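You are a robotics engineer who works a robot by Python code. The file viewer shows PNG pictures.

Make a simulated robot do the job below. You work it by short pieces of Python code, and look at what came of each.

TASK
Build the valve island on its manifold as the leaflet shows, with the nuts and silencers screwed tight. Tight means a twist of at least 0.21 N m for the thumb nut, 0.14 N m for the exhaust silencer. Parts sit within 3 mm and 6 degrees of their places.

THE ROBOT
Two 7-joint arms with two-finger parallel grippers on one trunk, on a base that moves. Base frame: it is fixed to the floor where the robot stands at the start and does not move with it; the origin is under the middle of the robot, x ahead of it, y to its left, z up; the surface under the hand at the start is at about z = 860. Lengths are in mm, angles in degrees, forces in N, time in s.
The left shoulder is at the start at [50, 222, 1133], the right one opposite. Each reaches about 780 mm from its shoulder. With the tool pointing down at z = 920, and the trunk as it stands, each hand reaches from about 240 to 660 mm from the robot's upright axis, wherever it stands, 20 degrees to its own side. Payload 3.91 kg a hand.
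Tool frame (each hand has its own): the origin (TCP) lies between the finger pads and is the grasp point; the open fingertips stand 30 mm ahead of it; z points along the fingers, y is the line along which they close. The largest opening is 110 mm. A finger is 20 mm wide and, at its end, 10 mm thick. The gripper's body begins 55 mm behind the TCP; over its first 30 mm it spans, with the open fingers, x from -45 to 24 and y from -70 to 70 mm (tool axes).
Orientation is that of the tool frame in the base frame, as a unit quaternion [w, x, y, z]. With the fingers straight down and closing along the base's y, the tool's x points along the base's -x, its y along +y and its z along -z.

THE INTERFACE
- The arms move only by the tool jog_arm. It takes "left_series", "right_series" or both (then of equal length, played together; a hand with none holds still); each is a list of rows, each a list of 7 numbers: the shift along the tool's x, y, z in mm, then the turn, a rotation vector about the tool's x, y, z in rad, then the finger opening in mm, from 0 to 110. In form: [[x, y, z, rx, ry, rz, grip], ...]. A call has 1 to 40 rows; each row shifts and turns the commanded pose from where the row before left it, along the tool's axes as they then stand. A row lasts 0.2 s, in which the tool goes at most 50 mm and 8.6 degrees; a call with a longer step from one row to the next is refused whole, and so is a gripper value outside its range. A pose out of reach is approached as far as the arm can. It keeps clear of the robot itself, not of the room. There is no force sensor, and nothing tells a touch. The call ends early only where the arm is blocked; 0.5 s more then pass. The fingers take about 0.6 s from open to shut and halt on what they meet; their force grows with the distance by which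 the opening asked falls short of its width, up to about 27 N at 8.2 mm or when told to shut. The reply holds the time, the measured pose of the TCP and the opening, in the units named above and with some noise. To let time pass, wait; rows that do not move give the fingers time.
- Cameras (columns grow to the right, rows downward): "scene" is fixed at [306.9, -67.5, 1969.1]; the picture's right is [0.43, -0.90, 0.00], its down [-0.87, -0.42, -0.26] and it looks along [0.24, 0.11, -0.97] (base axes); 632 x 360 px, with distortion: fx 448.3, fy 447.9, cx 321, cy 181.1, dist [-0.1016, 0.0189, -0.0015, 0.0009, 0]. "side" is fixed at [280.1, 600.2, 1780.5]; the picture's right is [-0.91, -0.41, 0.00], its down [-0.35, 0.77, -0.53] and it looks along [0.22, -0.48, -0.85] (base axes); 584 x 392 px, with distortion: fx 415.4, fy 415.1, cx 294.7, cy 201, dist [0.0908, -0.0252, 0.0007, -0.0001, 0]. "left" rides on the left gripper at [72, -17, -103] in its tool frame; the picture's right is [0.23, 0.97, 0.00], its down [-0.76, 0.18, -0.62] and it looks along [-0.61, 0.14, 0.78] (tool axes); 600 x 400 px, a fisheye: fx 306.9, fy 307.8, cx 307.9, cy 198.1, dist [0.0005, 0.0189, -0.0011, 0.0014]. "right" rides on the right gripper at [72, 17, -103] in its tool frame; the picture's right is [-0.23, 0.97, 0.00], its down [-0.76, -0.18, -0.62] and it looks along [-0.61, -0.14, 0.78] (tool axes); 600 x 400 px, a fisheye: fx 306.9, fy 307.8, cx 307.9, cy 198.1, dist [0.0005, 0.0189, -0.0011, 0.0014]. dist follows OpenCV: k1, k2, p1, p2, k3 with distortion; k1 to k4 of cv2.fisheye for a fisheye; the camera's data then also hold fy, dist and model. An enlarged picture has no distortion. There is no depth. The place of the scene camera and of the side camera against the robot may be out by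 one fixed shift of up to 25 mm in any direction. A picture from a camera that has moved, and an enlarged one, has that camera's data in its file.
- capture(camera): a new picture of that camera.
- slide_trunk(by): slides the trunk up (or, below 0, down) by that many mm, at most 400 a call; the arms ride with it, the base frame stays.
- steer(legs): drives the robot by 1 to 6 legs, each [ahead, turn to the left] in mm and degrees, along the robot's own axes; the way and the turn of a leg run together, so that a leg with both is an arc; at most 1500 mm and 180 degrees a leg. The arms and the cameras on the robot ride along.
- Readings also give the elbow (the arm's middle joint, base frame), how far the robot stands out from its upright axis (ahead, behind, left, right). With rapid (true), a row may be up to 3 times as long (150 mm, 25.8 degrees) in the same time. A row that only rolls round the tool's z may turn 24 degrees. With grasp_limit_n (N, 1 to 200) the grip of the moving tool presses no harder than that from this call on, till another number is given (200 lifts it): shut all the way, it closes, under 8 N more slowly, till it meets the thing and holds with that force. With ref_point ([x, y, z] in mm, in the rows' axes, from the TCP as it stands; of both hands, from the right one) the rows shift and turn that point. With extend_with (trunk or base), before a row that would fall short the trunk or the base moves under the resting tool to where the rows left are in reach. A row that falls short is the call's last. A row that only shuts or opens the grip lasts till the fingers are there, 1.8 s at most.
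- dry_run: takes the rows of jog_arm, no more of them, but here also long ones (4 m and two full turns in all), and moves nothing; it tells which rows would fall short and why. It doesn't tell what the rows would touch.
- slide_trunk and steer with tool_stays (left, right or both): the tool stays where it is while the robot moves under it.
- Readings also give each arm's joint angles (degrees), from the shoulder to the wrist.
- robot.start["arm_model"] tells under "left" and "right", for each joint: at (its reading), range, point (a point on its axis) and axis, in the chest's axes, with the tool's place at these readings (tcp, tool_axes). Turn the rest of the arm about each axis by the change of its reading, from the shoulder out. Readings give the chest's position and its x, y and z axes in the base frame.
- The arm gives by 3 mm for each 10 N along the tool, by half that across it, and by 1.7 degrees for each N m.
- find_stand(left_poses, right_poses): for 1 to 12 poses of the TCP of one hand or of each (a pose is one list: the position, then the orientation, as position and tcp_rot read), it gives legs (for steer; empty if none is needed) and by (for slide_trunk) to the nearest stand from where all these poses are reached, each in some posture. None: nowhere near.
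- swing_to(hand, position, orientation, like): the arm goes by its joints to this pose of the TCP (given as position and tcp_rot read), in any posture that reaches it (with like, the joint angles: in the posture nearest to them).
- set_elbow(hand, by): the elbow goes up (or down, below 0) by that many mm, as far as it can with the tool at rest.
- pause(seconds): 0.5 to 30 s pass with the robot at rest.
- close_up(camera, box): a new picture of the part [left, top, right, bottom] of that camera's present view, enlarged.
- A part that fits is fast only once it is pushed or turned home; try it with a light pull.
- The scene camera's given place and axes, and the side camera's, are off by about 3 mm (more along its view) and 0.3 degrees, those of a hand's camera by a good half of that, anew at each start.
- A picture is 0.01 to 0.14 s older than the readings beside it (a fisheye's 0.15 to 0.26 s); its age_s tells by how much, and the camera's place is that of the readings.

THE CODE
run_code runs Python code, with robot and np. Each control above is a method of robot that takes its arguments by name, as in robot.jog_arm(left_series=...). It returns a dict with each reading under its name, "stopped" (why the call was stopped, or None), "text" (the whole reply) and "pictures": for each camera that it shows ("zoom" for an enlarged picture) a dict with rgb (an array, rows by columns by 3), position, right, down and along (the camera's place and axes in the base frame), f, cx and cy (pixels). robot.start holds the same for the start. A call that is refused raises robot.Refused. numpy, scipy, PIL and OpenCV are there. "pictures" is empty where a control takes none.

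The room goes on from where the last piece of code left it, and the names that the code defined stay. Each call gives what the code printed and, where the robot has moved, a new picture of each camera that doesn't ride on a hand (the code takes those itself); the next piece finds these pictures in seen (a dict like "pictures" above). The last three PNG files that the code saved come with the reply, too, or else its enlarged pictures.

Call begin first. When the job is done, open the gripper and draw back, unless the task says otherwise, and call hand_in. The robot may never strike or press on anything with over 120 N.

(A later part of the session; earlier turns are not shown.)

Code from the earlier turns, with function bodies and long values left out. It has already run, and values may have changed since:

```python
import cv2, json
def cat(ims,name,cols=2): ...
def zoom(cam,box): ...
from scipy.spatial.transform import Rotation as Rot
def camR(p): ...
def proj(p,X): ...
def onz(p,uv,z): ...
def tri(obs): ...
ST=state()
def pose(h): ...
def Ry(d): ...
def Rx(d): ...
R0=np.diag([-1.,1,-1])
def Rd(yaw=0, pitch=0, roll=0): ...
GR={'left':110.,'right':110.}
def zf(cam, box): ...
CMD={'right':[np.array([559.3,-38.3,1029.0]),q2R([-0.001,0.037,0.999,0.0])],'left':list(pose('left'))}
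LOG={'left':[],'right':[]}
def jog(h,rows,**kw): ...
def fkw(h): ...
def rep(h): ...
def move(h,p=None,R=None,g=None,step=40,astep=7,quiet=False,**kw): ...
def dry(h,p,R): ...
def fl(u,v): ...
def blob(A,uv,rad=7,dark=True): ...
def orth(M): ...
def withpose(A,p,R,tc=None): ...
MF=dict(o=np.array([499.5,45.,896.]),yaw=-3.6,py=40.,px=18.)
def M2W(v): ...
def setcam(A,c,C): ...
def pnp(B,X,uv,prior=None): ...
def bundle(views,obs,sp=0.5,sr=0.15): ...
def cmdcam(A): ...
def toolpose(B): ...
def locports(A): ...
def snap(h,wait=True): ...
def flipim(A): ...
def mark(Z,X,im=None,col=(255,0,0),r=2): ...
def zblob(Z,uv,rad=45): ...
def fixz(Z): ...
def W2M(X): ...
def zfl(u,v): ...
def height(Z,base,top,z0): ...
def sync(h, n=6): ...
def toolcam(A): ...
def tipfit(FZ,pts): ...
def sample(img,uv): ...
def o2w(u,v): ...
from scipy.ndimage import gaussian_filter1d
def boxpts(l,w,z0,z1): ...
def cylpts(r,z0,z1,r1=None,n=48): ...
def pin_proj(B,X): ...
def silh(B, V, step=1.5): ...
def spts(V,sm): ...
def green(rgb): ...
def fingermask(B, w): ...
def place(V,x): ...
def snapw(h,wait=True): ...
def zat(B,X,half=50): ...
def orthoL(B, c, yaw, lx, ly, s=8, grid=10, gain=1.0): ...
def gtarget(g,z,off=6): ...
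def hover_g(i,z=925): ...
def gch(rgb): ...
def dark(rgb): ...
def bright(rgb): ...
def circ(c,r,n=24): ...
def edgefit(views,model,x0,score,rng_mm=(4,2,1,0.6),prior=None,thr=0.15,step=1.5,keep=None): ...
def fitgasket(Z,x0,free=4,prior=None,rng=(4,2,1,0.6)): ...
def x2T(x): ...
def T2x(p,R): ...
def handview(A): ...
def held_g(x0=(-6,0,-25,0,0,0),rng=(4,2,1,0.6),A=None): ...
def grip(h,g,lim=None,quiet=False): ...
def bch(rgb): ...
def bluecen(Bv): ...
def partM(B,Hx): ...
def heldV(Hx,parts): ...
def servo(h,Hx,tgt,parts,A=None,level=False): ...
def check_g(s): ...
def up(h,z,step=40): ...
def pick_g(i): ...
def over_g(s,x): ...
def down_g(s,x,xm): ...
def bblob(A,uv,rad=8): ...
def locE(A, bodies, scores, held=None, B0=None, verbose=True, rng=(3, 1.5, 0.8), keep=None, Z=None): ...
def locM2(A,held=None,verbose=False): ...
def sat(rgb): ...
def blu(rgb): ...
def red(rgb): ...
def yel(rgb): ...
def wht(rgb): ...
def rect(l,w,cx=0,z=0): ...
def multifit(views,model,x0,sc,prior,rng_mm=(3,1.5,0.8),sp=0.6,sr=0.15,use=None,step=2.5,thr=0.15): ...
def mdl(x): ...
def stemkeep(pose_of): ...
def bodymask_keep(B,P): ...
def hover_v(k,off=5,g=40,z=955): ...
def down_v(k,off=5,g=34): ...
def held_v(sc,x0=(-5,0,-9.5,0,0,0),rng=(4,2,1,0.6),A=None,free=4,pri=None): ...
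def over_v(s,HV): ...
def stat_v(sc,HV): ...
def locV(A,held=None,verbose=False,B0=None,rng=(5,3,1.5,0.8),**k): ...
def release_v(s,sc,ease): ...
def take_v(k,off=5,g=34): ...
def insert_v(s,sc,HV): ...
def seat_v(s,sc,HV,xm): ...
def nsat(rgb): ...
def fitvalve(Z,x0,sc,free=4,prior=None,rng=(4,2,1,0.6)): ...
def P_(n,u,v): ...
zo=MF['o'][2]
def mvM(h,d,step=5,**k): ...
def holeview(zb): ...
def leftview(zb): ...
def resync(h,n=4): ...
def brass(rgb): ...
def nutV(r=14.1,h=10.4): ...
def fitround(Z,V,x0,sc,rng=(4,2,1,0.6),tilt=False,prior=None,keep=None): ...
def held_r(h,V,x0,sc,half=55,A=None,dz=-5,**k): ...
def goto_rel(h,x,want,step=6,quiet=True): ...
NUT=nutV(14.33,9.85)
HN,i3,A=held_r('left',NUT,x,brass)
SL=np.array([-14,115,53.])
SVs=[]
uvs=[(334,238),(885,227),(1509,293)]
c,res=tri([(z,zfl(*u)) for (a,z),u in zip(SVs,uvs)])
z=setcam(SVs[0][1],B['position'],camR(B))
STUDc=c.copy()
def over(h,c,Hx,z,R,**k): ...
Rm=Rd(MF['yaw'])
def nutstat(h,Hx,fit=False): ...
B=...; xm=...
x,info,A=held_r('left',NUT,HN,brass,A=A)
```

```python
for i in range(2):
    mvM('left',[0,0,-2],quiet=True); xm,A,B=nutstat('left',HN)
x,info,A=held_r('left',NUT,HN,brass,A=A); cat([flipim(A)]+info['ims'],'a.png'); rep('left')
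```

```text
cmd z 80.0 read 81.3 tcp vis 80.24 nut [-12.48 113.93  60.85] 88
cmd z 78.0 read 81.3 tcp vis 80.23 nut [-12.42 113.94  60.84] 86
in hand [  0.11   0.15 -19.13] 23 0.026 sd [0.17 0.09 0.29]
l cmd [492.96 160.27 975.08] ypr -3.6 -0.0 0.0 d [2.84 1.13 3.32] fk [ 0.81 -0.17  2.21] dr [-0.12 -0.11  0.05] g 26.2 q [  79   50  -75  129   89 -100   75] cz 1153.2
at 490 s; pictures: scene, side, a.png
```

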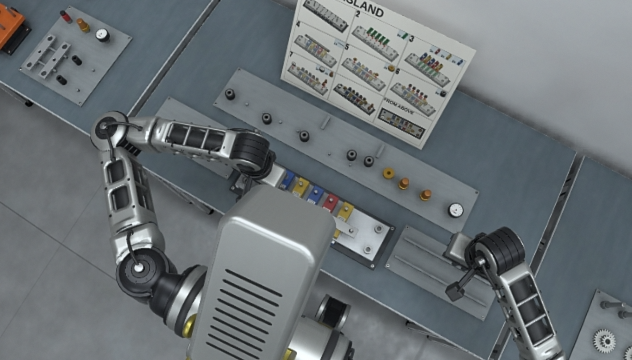

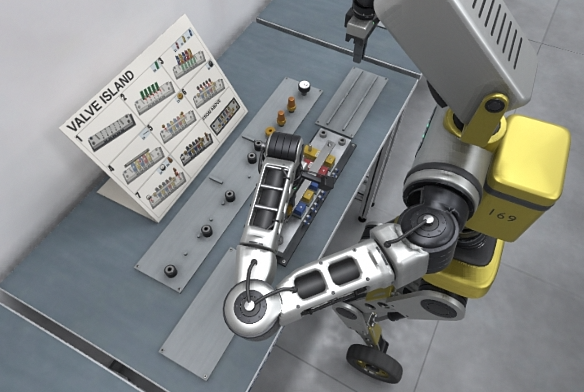

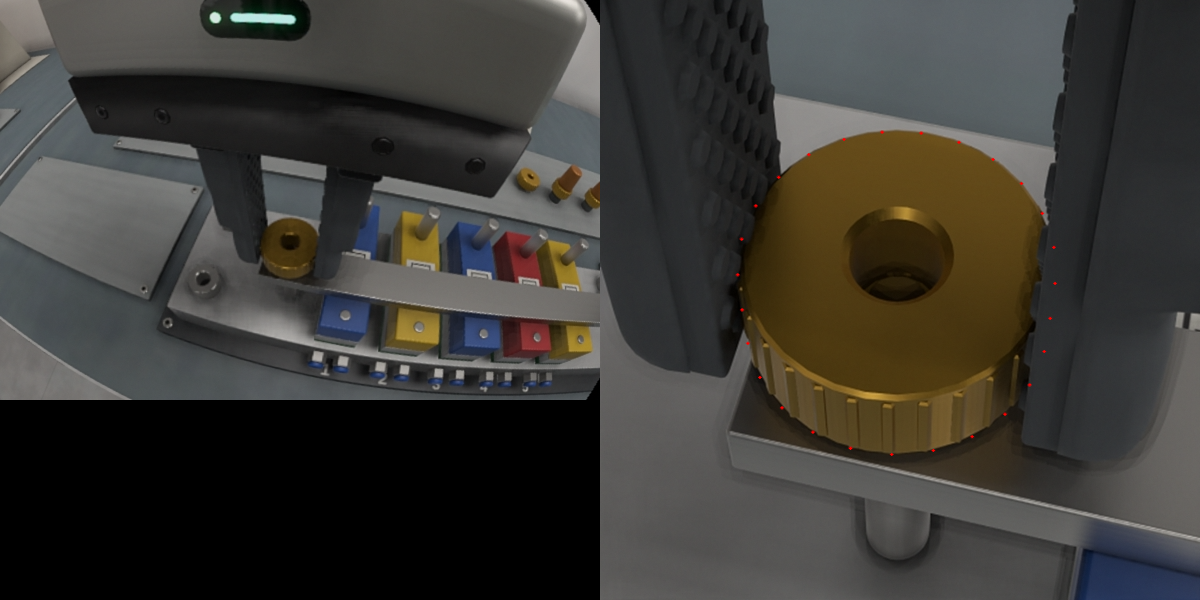

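```python
def spin(h,deg,dz=0.0,per=15,**kw):
    n=int(np.ceil(abs(deg)/per)); return jog(h,[[0,0,float(-dz/n),0,0,float(np.radians(deg/n)),GR[h]]]*n,**kw)
def ribs(Z,x,r=14.15,zs=(-8,-2.5),span=42):
    c=Z['position']-x[:3]; a0=np.arctan2(c[1],c[0]); a=np.pi+np.radians(np.arange(-span,span+.01,0.25)); zz=np.linspace(zs[0],zs[1],12)
    AA,ZZ=np.meshgrid(a,zz); P=np.c_[r*np.cos(AA.ravel()),r*np.sin(AA.ravel()),ZZ.ravel()]+x[:3]
    uv=proj(Z,P).reshape(AA.shape+(2,)); im=sample(Z['rgb'].astype(np.float32),uv); return im
def ribphase(im,n=28,span=42):
    g=im.mean(2).mean(0); g=g/gaussian_filter1d(g,40); e=np.abs(gaussian_filter1d(g,1.5,order=1)); a=np.radians(np.arange(-span,span+.01,0.25))
    w=np.hanning(len(a)); return np.degrees(np.angle(((e-e.mean())*w*np.exp(1j*n*a)).sum()))/n
RIB=[]
def nutlook(h,Hx):
    x,info,A=held_r(h,NUT,Hx,brass); im=ribs(info['Z'],x); RIB.append(im); print('   rib phase %.2f'%ribphase(im),'cmd z %.1f read %.1f fk %.1f'%(CMD[h][0][2]-zo,pose(h)[0][2]-zo,fkw(h)[0][2]-zo),'j7',ST[h+'_joint angles'][6],'g',ST[h+'_grip_width']); return x,info,A
x,i0,A=nutlook('left',HN); ims=[]
for k in range(3):
    spin('left',75,-0.3); x,info,A=nutlook('left',HN); ims+=info['ims']
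cat(ims,'a.png',3)
```

```text
in hand [  0.12   0.15 -19.16] 23 0.026 sd [0.17 0.09 0.29]
   rib phase -1.37 cmd z 78.0 read 81.3 fk 80.2 j7 74.9 g 26.2
in hand [  0.05   0.17 -18.94] 25 0.019 sd [0.16 0.09 0.28]
   rib phase -1.44 cmd z 77.7 read 81.0 fk 79.2 j7 -0.3 g 26.2
in hand [ -0.06   0.1  -18.66] 25 0.042 sd [0.19 0.11 0.32]
   rib phase -1.58 cmd z 77.4 read 79.8 fk 79.0 j7 -75.1 g 26.2
in hand [  0.07   0.1  -18.95] 27 0.036 sd [0.17 0.09 0.3 ]
   rib phase -1.90 cmd z 77.1 read 79.5 fk 79.5 j7 -150.4 g 26.2
at 496 s; pictures: scene, side, a.png
```

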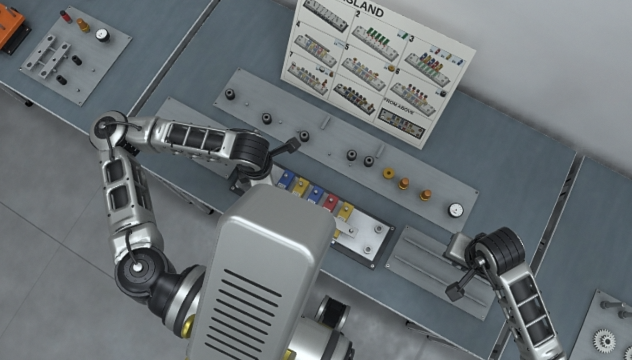

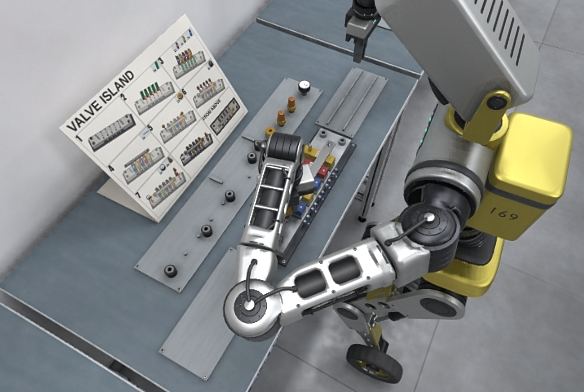

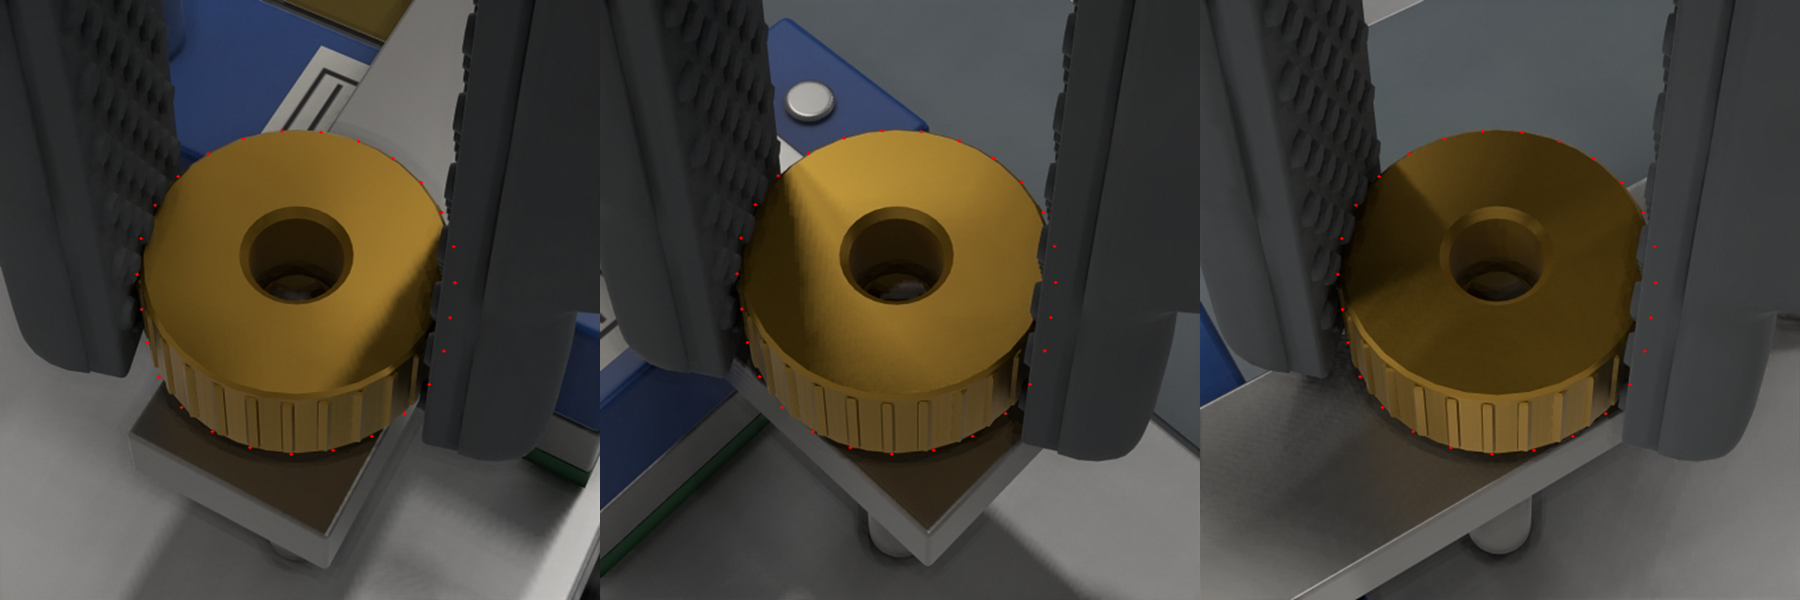

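```python
up('left',CMD['left'][0][2]+2,2); grip('left',40); spin('left',-225,per=22.5)
xm,A,B=nutstat('left',HN,True); x,info,A=held_r('left',NUT,HN,brass,A=A); cat([flipim(A)]+info['ims'],'a.png'); rep('left')
```

```text
grip 39.9
in hand [  1.33   0.34 -19.82] 62 0.093 sd [0.17 0.06 0.27]
cmd z 79.1 read 80.1 tcp vis 79.63 nut [-12.2  114.03  59.81] 90
in hand [  1.29   0.34 -19.77] 62 0.091 sd [0.16 0.06 0.26]
l cmd [492.96 160.27 976.18] ypr -3.6 -0.0 0.0 d [1.04 1.83 1.02] fk [0.65 0.96 0.22] dr [-0.12 -0.11  0.05] g 39.9 q [  78   49  -74  129   88 -100   75] cz 1154.7
at 500 s; pictures: scene, side, a.png
```

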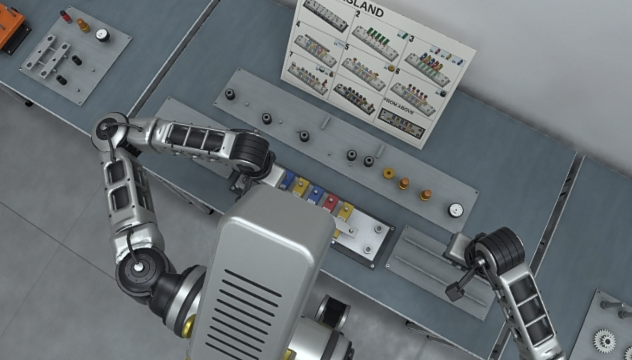

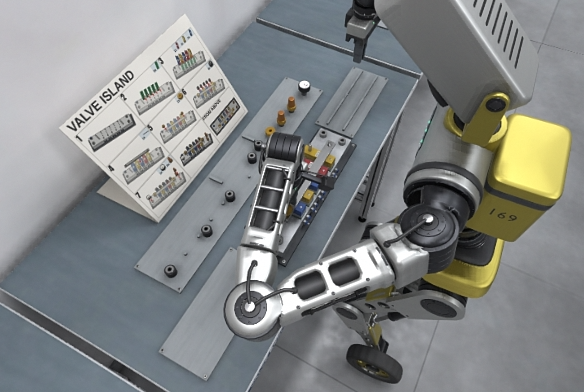

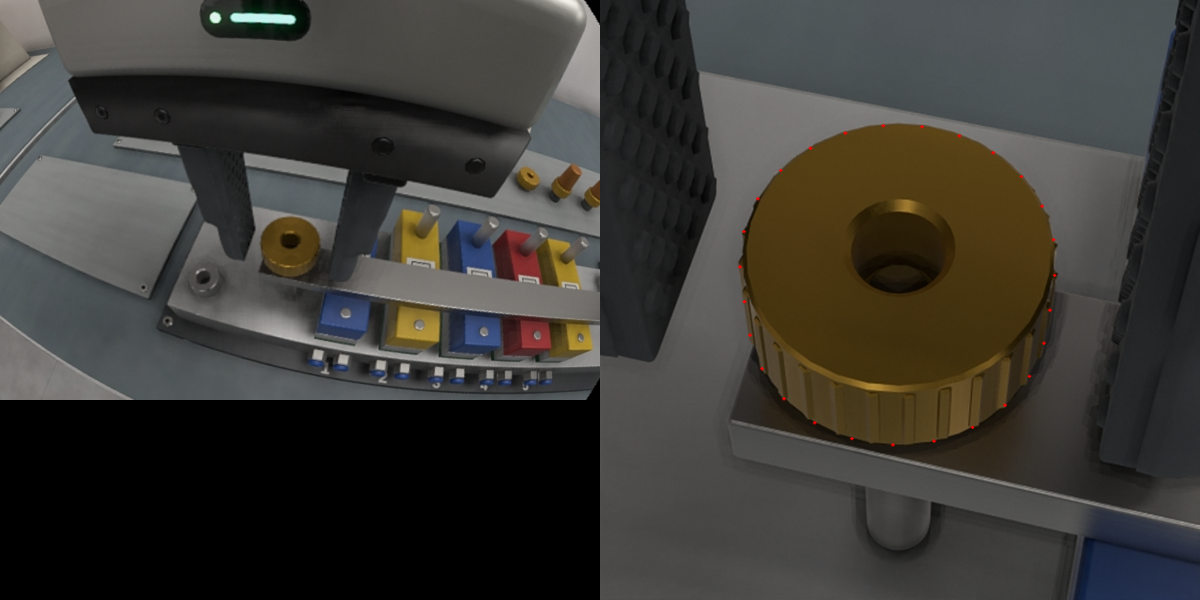

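```python
def yawerr(h): return np.degrees(Rot.from_matrix(pose(h)[1]@CMD[h][1].T).as_rotvec()[2])
def stroke(h,V,Hx,back,total,sub,pitch,gopen,look,stop=True):
    # from the measuring yaw: wind back, grip, turn, release, return
    spin(h,-back,per=22.5); grip(h,0,200,quiet=True); done=0; ph0=look(h,Hx); slipped=False
    while done<total-1e-6:
        d=min(sub,total-done); spin(h,d,-pitch*d/360); done+=d; ph=look(h,Hx)
        dp=(ph-ph0+6.43)%12.857-6.43; ph0=ph
        if abs(dp)>1.2: slipped=True; print('   SLIP',round(dp,2),'after',done)
        if slipped and stop: break
    return done,slipped
def look_nut(h,Hx):
    A=snapw(h); H=handview(A); Z=zat(H,np.array(Hx[:3],float)+[0,0,-5],55); x,info=fitround(Z,NUT,Hx,brass); im=ribs(Z,x); RIB.append(im); ph=ribphase(im); LAST.append(info['ims'][0])
    print('   x',x,'phase %.2f'%ph,'dz %.1f'%(fkw(h)[0][2]-CMD[h][0][2]),'yawerr %.2f'%yawerr(h),'j7',ST[h+'_joint angles'][6],'g',ST[h+'_grip_width']); return ph
LAST=[]
move('left',[494.5,160.3,CMD['left'][0][2]+3],quiet=True); move('left',[494.5,160.3,zo+78.8],quiet=True)
for k in range(2):
    done,sl=stroke('left',NUT,[0,0,-19.5],85,320,80,2.0,40,look_nut)
    if sl: break
    grip('left',40,quiet=True); spin('left',-(done-85),per=22.5); xm,A,B=nutstat('left',HN,True)
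cat(LAST[-3:],'a.png',3)
```

```text
x [  0.4    0.11 -18.37] phase -2.79 dz -0.0 yawerr 0.00 j7 159.7 g 26.7
   x [  0.31   0.2  -18.31] phase -2.22 dz -0.3 yawerr 0.09 j7 79.6 g 26.7
   x [  0.14   0.21 -17.98] phase -1.68 dz -0.2 yawerr -0.36 j7 -0.8 g 26.7
   x [  0.13   0.07 -17.88] phase -2.28 dz 0.7 yawerr -0.19 j7 -80.9 g 26.7
   x [  0.44   0.2  -18.51] phase -2.25 dz 0.8 yawerr -0.22 j7 -160.8 g 26.7
in hand [  0.65   0.28 -17.84] 62 0.062 sd [0.13 0.05 0.22]
cmd z 77.0 read 76.1 tcp vis 76.79 nut [-12.41 113.85  58.94] 94
   x [  0.21   0.15 -17.27] phase -2.69 dz -0.1 yawerr 0.00 j7 159.2 g 27.1
   x [  0.09   0.21 -17.16] phase -2.43 dz -0.6 yawerr -0.14 j7 79.3 g 27.1
   x [ -0.08   0.22 -16.84] phase -1.51 dz -1.1 yawerr -0.36 j7 -0.8 g 27.1
   x [ -0.02   0.12 -16.84] phase -2.38 dz -0.2 yawerr -0.42 j7 -80.8 g 27.1
   x [  0.21   0.22 -17.34] phase -3.51 dz 0.3 yawerr -0.06 j7 -160.6 g 27.1
in hand [  0.49   0.14 -15.96] 63 0.054 sd [0.13 0.04 0.22]
cmd z 75.2 read 73.1 tcp vis 73.81 nut [-12.11 113.91  57.85] 91
at 530 s; pictures: scene, side, a.png
```

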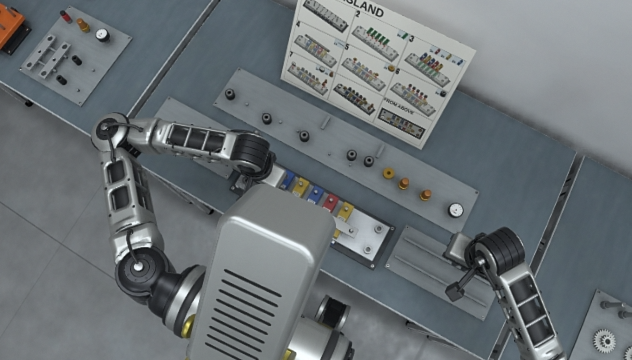

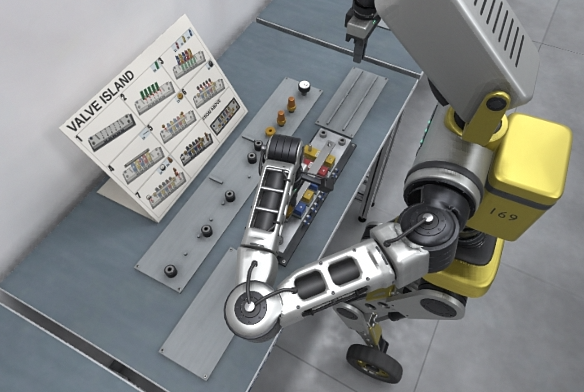

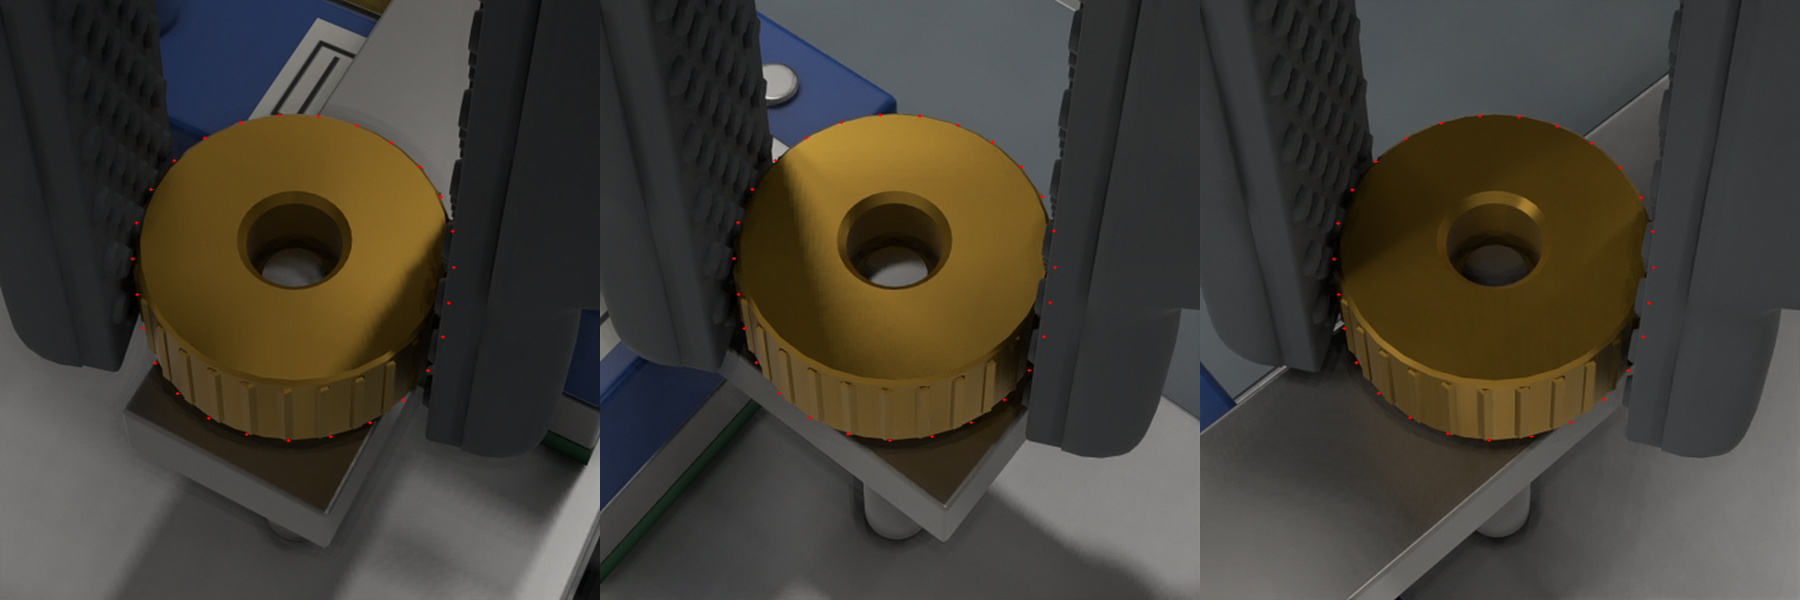

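```python
def stroke(h,V,Hx,back,total,sub,pitch,gopen,look,stop=True,thr=1.6):
    spin(h,-back,per=22.5); grip(h,0,200,quiet=True); done=0; ph0=look(h,Hx); slipped=False
    while done<total-1e-6:
        d=min(sub,total-done); spin(h,d,-pitch*d/360); done+=d; ph=look(h,Hx)
        dp=(ph-ph0+6.43)%12.857-6.43; ph0=ph
        if abs(dp)>thr: slipped=True; print('   SLIP',round(dp,2),'after',done)
        if slipped and stop: break
    return done,slipped
up('left',CMD['left'][0][2]+2.5,2)
for k in range(2):
    done,sl=stroke('left',NUT,[0,0,-19],85,320,80,1.25,40,look_nut)
    grip('left',40,quiet=True); spin('left',-(done-85),per=22.5); xm,A,B=nutstat('left',HN,True)
    if sl: break
Z=zat(B,M2W([-14,114,45]),55); cat([flipim(Z),zoom('side',[268,195,308,235])['rgb']],'a.png')
```

```text
x [ -0.09   0.12 -18.51] phase -0.93 dz -0.3 yawerr 0.00 j7 159.3 g 27.0
   x [ -0.05   0.15 -18.62] phase -1.47 dz -0.3 yawerr -0.14 j7 79.2 g 27.0
   x [ -0.35   0.21 -18.11] phase -0.92 dz -1.4 yawerr 0.05 j7 -0.6 g 27.0
   x [ -0.26   0.07 -18.17] phase -1.38 dz -1.2 yawerr 0.17 j7 -80.4 g 27.0
   x [  0.07   0.24 -18.81] phase -1.20 dz -2.4 yawerr 0.04 j7 -160.4 g 27.0
in hand [  0.19   0.42 -19.71] 64 0.065 sd [0.14 0.04 0.23]
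cmd z 76.6 read 75.7 tcp vis 75.56 nut [-12.06 113.93  55.84] 90
   x [  1.3    0.09 -19.29] phase 1.63 dz -0.7 yawerr 0.00 j7 159.5 g 26.7
   x [  1.39   0.17 -19.47] phase 2.10 dz -0.8 yawerr -0.14 j7 79.3 g 26.7
   x [  0.98   0.2  -18.88] phase 3.37 dz -0.6 yawerr -0.11 j7 -0.8 g 27.0
   x [  1.14   0.11 -19.14] phase 3.34 dz -0.2 yawerr 0.17 j7 -80.6 g 27.0
   x [  1.21   0.22 -19.41] phase 3.96 dz -0.1 yawerr -0.32 j7 -160.7 g 26.9
in hand [ -0.01   0.74 -19.98] 63 0.056 sd [0.13 0.05 0.23]
cmd z 75.5 read 75.5 tcp vis 74.99 nut [-11.99 113.8   55.01] 87
at 560 s; pictures: scene, side, a.png
```

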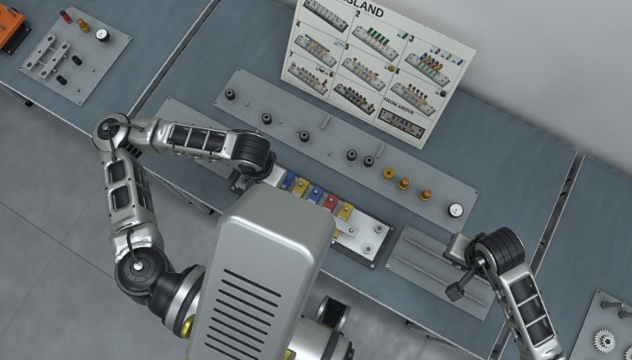

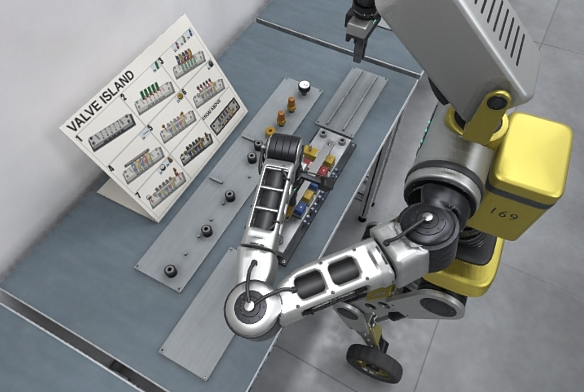

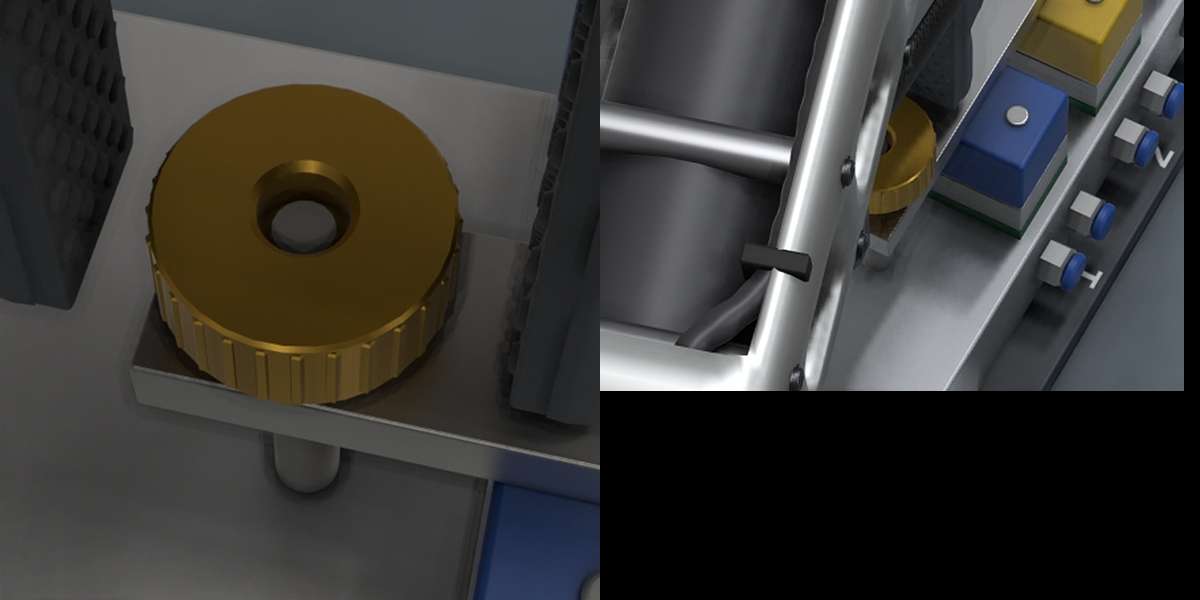

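```python
LSTUD=CMD['left'][0].copy()
up('left',1030); move('left',[560,360,1050],Rd(-4))
move('right',[600,-230,1020],Rd(-4),g=90); move('right',[620,-230,985]); RV=[cmdcam(snapw('right'))]
move('right',[620,-130,988],quiet=True); move('right',[620,-130,985]); RV.append(cmdcam(snapw('right')))
ZS=[zat(RV[-1],X,50) for X in ([655,-135,885],[650,-195,885],[648,-278,885])]
move('right',[665,-75,988],Rd(-94),quiet=True); move('right',[665,-75,985]); RV.append(cmdcam(snapw('right'))); d=resync('right',5)
cat([flipim(a) for a in RV],'a.png',3); cat([cv2.convertScaleAbs(flipim(z),alpha=1.3) for z in ZS],'b.png',3)
```

```text
l cmd [ 560.  360. 1050.] ypr -4.0 -0.0 0.0 d [ 0.2  2.9 -1.2] fk [-1.01  2.74 -0.27] dr [-0.34  0.24 -0.13] g 39.5 q [  84   72  -67  106   94 -107   30] cz 1156.4
r cmd [ 600. -230. 1020.] ypr -4.0 -0.0 0.0 d [0.6 0.  0.8] fk [-0.67  0.16  0.13] dr [-0.21  0.47 -0.13] g 89.8 q [  86   50  -73  103  -89  104 -123] cz 1151.4
r cmd [ 620. -230.  985.] ypr -4.0 -0.0 0.0 d [ 1.1 -0.4  0.2] fk [ 0.44 -1.09  0.36] dr [-0.21  0.47 -0.13] g 89.8 q [  82   48  -74   99  -93  101 -127] cz 1146.7
r cmd [ 620. -130.  985.] ypr -4.0 -0.0 0.0 d [-0.8  0.1 -0.4] fk [-1.5   0.36 -0.08] dr [-0.22  0.35 -0.13] g 89.8 q [  85   33  -76   96  -93  102 -114] cz 1136.9
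r cmd [665. -75. 985.] ypr -94.0 -0.0 0.0 d [ 0.5  0.6 -1.4] fk [-0.22  0.24 -0.28] dr [-0.47  0.34 -0.13] g 89.8 q [ 86  19 -76  78 -97 102 -28] cz 1136.9
resync right [ 0.12  0.3  -0.2 ]
at 571 s; pictures: scene, side, a.png, b.png
```

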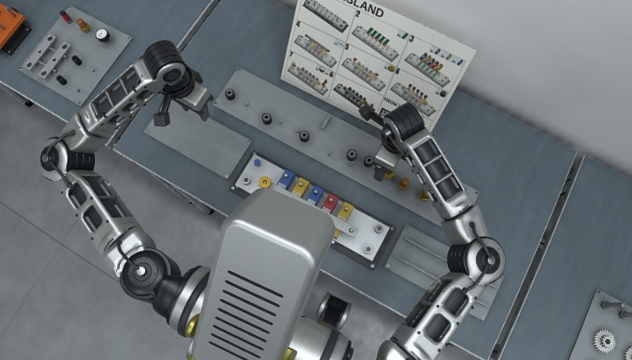

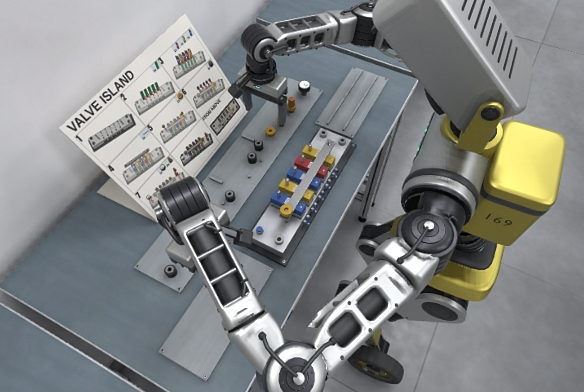

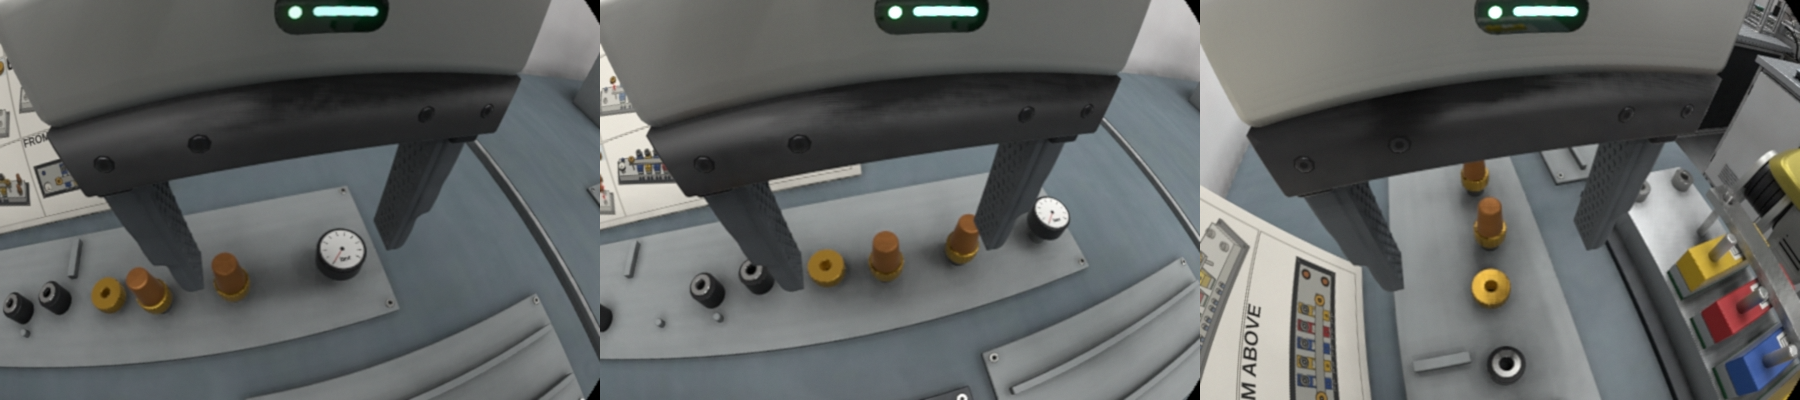

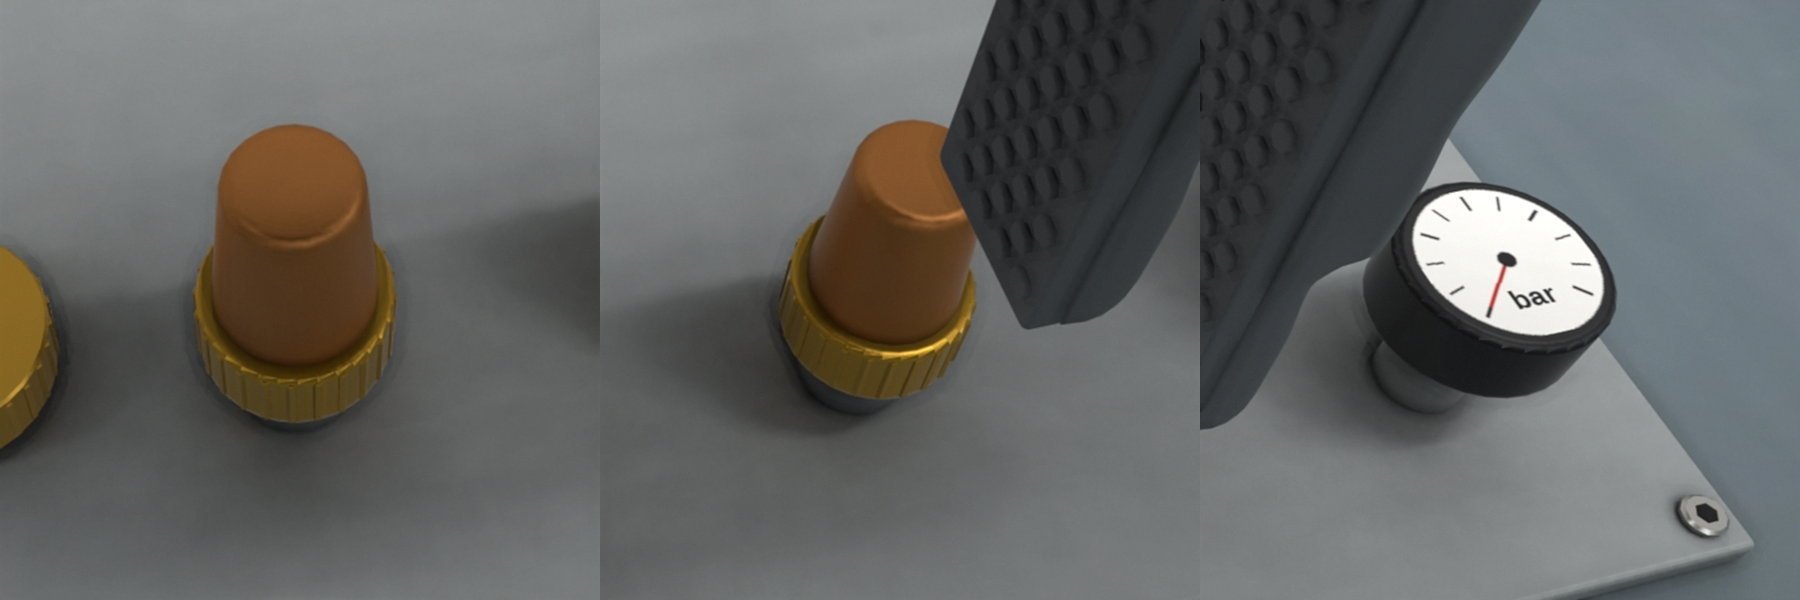

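```python
def resyncR(h,n=5):
    r=np.mean([Rot.from_matrix(l['Rm']@l['R'].T).as_rotvec() for l in LOG[h][-n:]],0); Q=Rot.from_rotvec(r).as_matrix(); CMD[h][1]=Q@CMD[h][1]
    for l in LOG[h][-12:]: l['R']=Q@l['R']
    print('resyncR',h,np.degrees(r))
resyncR('right',4)
def P2(n,u,v): return (RV[n],fl(u,v))
for n,o_ in [('nut2',[(0,106,292),(1,225,265),(2,291,286)]),('sil1',[(0,139,279),(1,285,242),(2,290,207)]),('sil2',[(0,225,263),(1,367,224)]),('gauge',[(0,342,248),(1,451,213)]),('coil5',[(0,49,292),(1,151,270),(2,306,364)])]:
    print(n,tri([P2(*a) for a in o_]))
N2=onz(RV[2],[fl(291,286)],880.3)[0]; print(N2)
move('right',np.r_[N2[:2],945],Rd(-94),g=42,quiet=True); move('right',np.r_[N2[:2],918],step=10,quiet=True); move('right',np.r_[N2[:2],914],step=10)
x,i1,A=held_r('right',NUT,[0,0,-33.7],brass,rng=(6,4,2,1,.6))
goto_rel('right',x,[0,0.1,-23.5]); x,i2,A=held_r('right',NUT,[0,0,-23.5],brass)
goto_rel('right',x,[0,0.1,-19.5]); x,i2,A=held_r('right',NUT,[0,0,-19.5],brass)
cat([flipim(A)]+i2['ims'],'a.png')
```

```text
resyncR right [-0.4   0.33 -0.2 ]
nut2 (array([662.89, -88.59, 882.4 ]), array([0.38, 0.73, 0.4 ]))
sil1 (array([ 650.  , -132.94,  915.22]), array([0.67, 0.91, 0.34]))
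sil2 (array([ 647.72, -192.24,  914.09]), array([0.4, 0.4]))
gauge (array([ 641.35, -271.9 ,  903.04]), array([0., 0.]))
coil5 (array([670.63, -31.05, 886.91]), array([0.18, 0.43, 0.29]))
[662.6  -89.01 880.3 ]
r cmd [662.6  -89.01 914.  ] ypr -94.0 -0.0 0.0 d [0.6  1.61 0.8 ] fk [-0.84  0.46 -1.13] dr [ 0.16 -0.17  0.03] g 42.1 q [  78   22  -79   81 -102   94  -29] cz 1136.9
in hand [  1.43  -0.05 -32.43] 66 0.049 sd [0.12 0.05 0.23]
in hand [ -0.78  -0.44 -23.54] 66 0.056 sd [0.11 0.05 0.22]
in hand [ -0.08  -0.04 -19.26] 66 0.049 sd [0.11 0.05 0.21]
at 577 s; pictures: scene, side, a.png
```

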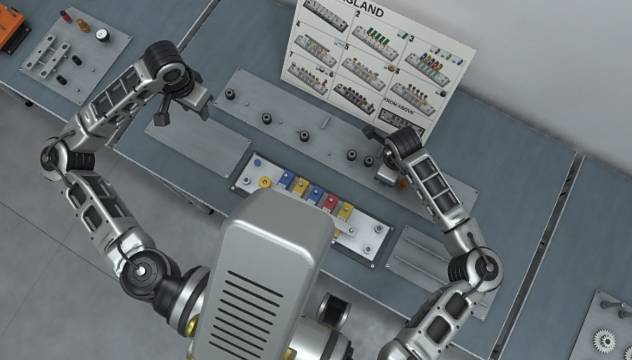

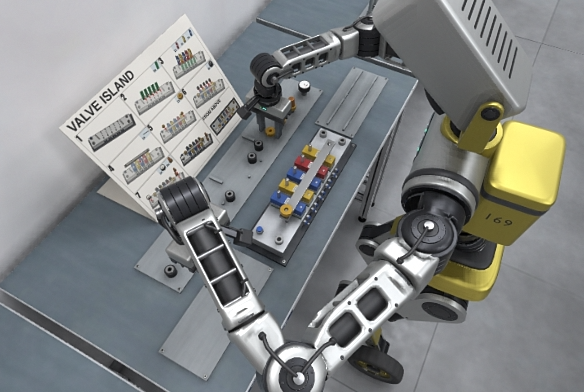

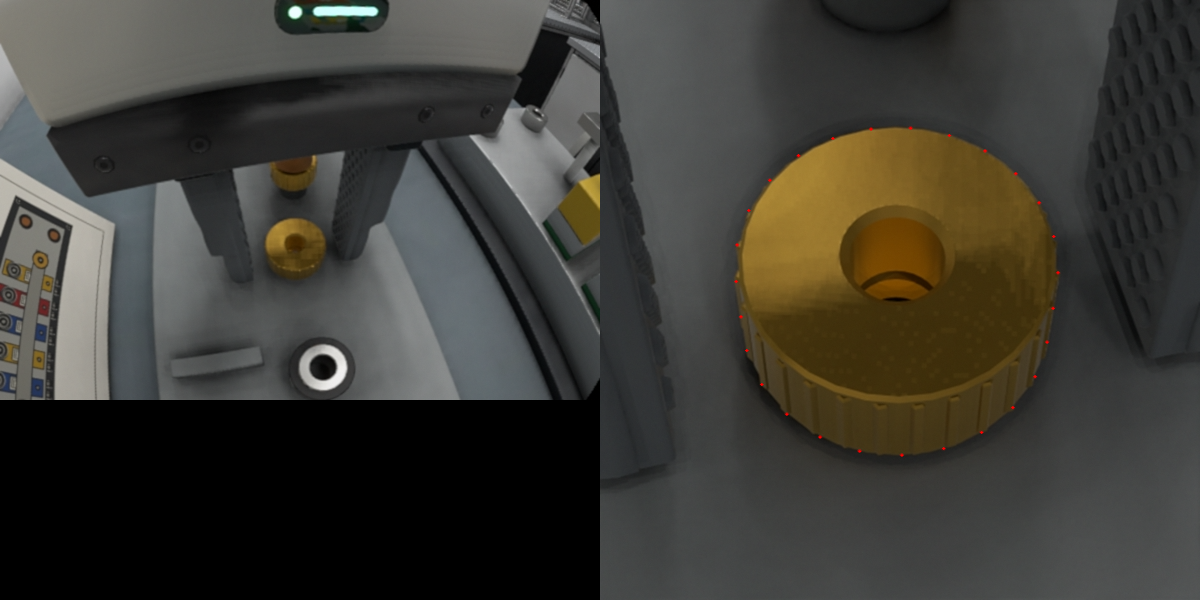

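```python
grip('right',0,200); up('right',CMD['right'][0][2]+20,6); HN2,i3,A=held_r('right',NUT,x,brass); up('right',1025)
SR=np.array([-14,-114,53.]); SVs=[]
for off,yw in (([0,-14,52],-90),([0,14,52],75),([14,0,52],0)):
    move('right',M2W(SR+off+[0,0,4]),Rd(MF['yaw']+yw),quiet=True); move('right',M2W(SR+off)); A=snapw('right'); B=cmdcam(A); SVs.append((A,zat(B,M2W(SR-[0,0,5]),45)))
cat([cv2.convertScaleAbs(mark(z,M2W([SR]))[::-1,::-1],alpha=1.3) for a,z in SVs],'a.png',3)
```

```text
grip 26.0
in hand [ -0.18   0.27 -19.26] 27 0.063 sd [0.18 0.11 0.33]
r cmd [ 478.45  -79.55 1002.08] ypr -93.6 -0.0 0.0 d [-1.05  0.05 -0.38] fk [-0.19 -0.94  0.3 ] dr [ 0.32 -0.17  0.2 ] g 26.0 q [ 92  32 -78 124 -82  99   7] cz 1129.5
r cmd [ 480.21  -51.61 1002.08] ypr 71.4 -0.0 0.0 d [ 1.29 -0.19 -0.68] fk [-0.47 -0.46  0.53] dr [ 0.25  0.04 -0.2 ] g 26.0 q [  92   26  -78  120  -82  100 -156] cz 1124.3
r cmd [ 493.3   -66.46 1002.08] ypr -3.6 -0.0 0.0 d [1.   0.56 0.32] fk [ 0.49 -1.44  0.96] dr [-0.01 -0.23  0.17] g 26.0 q [ 95  30 -81 120 -81  98 -86] cz 1125.2
at 593 s; pictures: scene, side, a.png
```

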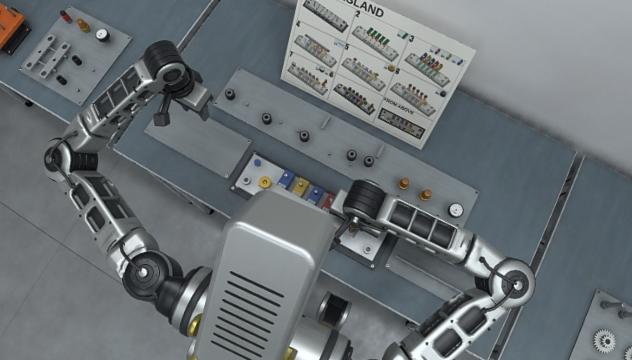

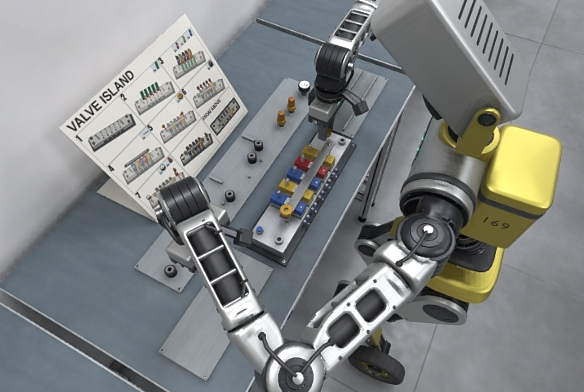

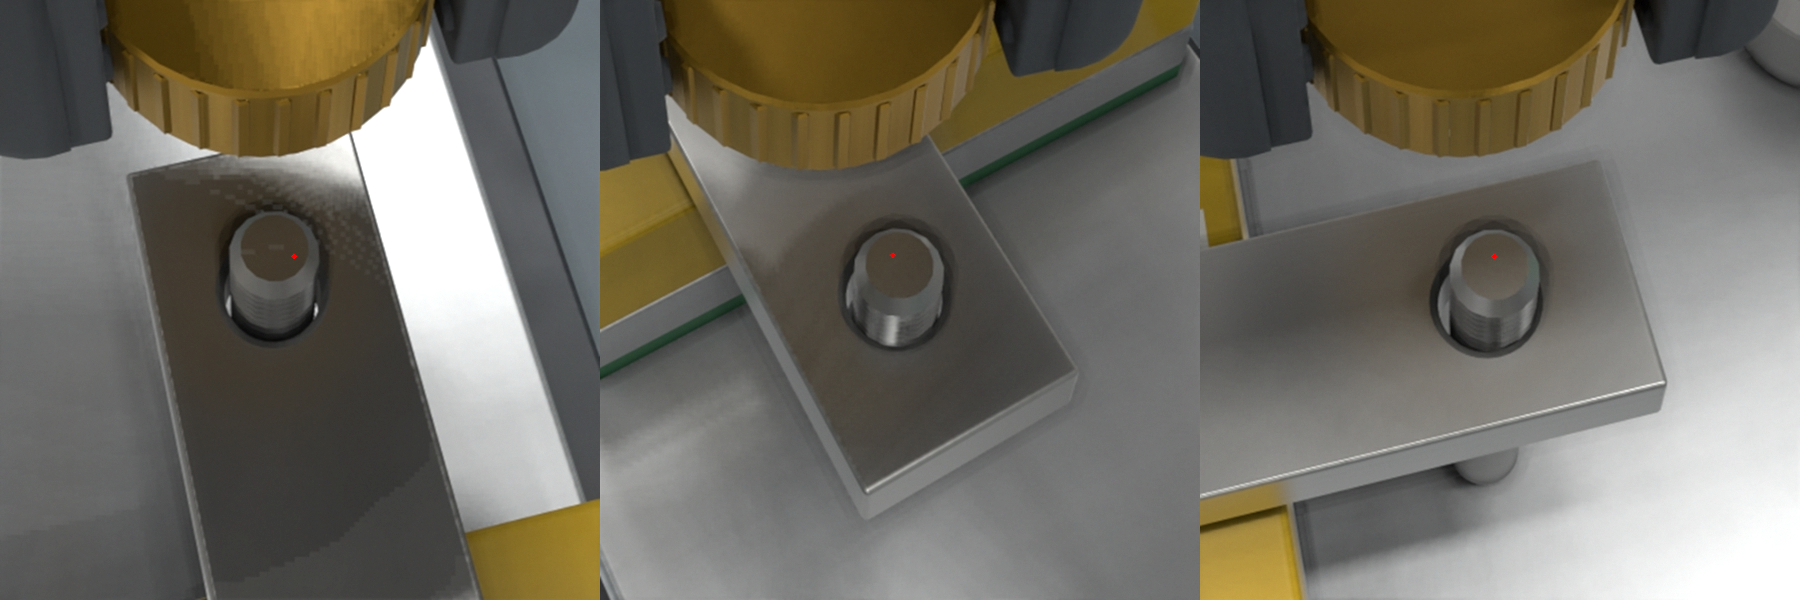

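```python
uvs=[(274,246),(899,263),(1494,265)]
c,res=tri([(z,zfl(*u)) for (a,z),u in zip(SVs,uvs)]); print(W2M(c),res)
for (a,z),u in zip(SVs,uvs): print(W2M(onz(z,[zfl(*u)],zo+52.5)))
B=locV(SVs[2][0],[NUT+HN2],True); z=setcam(SVs[2][1],B['position'],camR(B)); sv=W2M(onz(z,[zfl(*uvs[2])],zo+52.5))[0]; print(sv)
STUDr=c.copy()
over('right',STUDr,HN2,zo+96,Rm,quiet=True); over('right',STUDr,HN2,zo+91,Rm,quiet=True)
xm,A,B=nutstat('right',HN2)
```

```text
[ -13.43 -114.73   51.55] [1.27 0.27 1.06]
[[ -12.58 -115.44   52.5 ]]
[[ -13.72 -114.76   52.5 ]]
[[ -14.61 -113.88   52.5 ]]
locV [ 2.02 -0.25 -0.92  0.11 -0.05  0.18] 103 0.102
[ -12.88 -113.84   52.5 ]
cmd z 91.0 read 91.4 tcp vis 90.22 nut [ -11.65 -114.54   70.96] 103
at 595 s; pictures: scene, side
```

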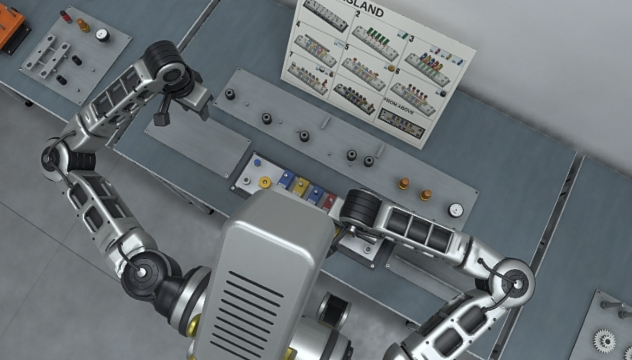

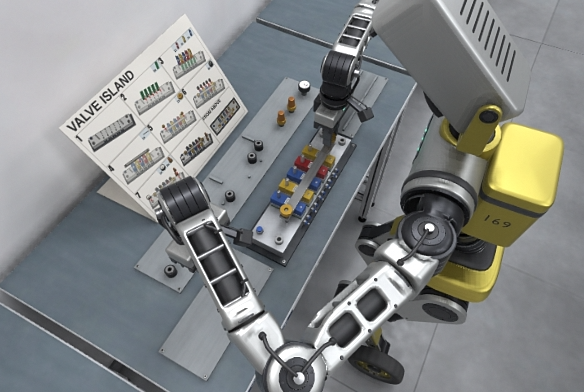

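```python
mvM('right',[-12.4-xm[0],-113.9-xm[1],-3],quiet=True); xm,A,B=nutstat('right',HN2)
for i in range(4):
    mvM('right',[0,0,-2.3],quiet=True); xm,A,B=nutstat('right',HN2)
x,info,A=held_r('right',NUT,HN2,brass,A=A); cat([flipim(A)]+info['ims'],'a.png'); rep('right')
```

```text
cmd z 88.0 read 88.3 tcp vis 87.10 nut [ -12.07 -113.74   67.84] 99
cmd z 85.7 read 85.4 tcp vis 84.94 nut [ -12.11 -113.8    65.68] 95
cmd z 83.4 read 82.8 tcp vis 82.26 nut [ -11.98 -113.77   63.01] 96
cmd z 81.1 read 81.5 tcp vis 79.94 nut [ -11.93 -113.75   60.68] 89
cmd z 78.8 read 81.5 tcp vis 79.23 nut [ -11.99 -113.85   59.97] 89
in hand [ -0.04   0.11 -19.95] 23 0.033 sd [0.22 0.13 0.35]
r cmd [479.31 -65.94 975.88] ypr -3.6 -0.0 0.0 d [ 1.29 -0.56  2.72] fk [0.62 0.39 1.92] dr [-0.   -0.11  0.05] g 26.0 q [ 92  30 -84 123 -85  95 -83] cz 1131.4
at 600 s; pictures: scene, side, a.png
```

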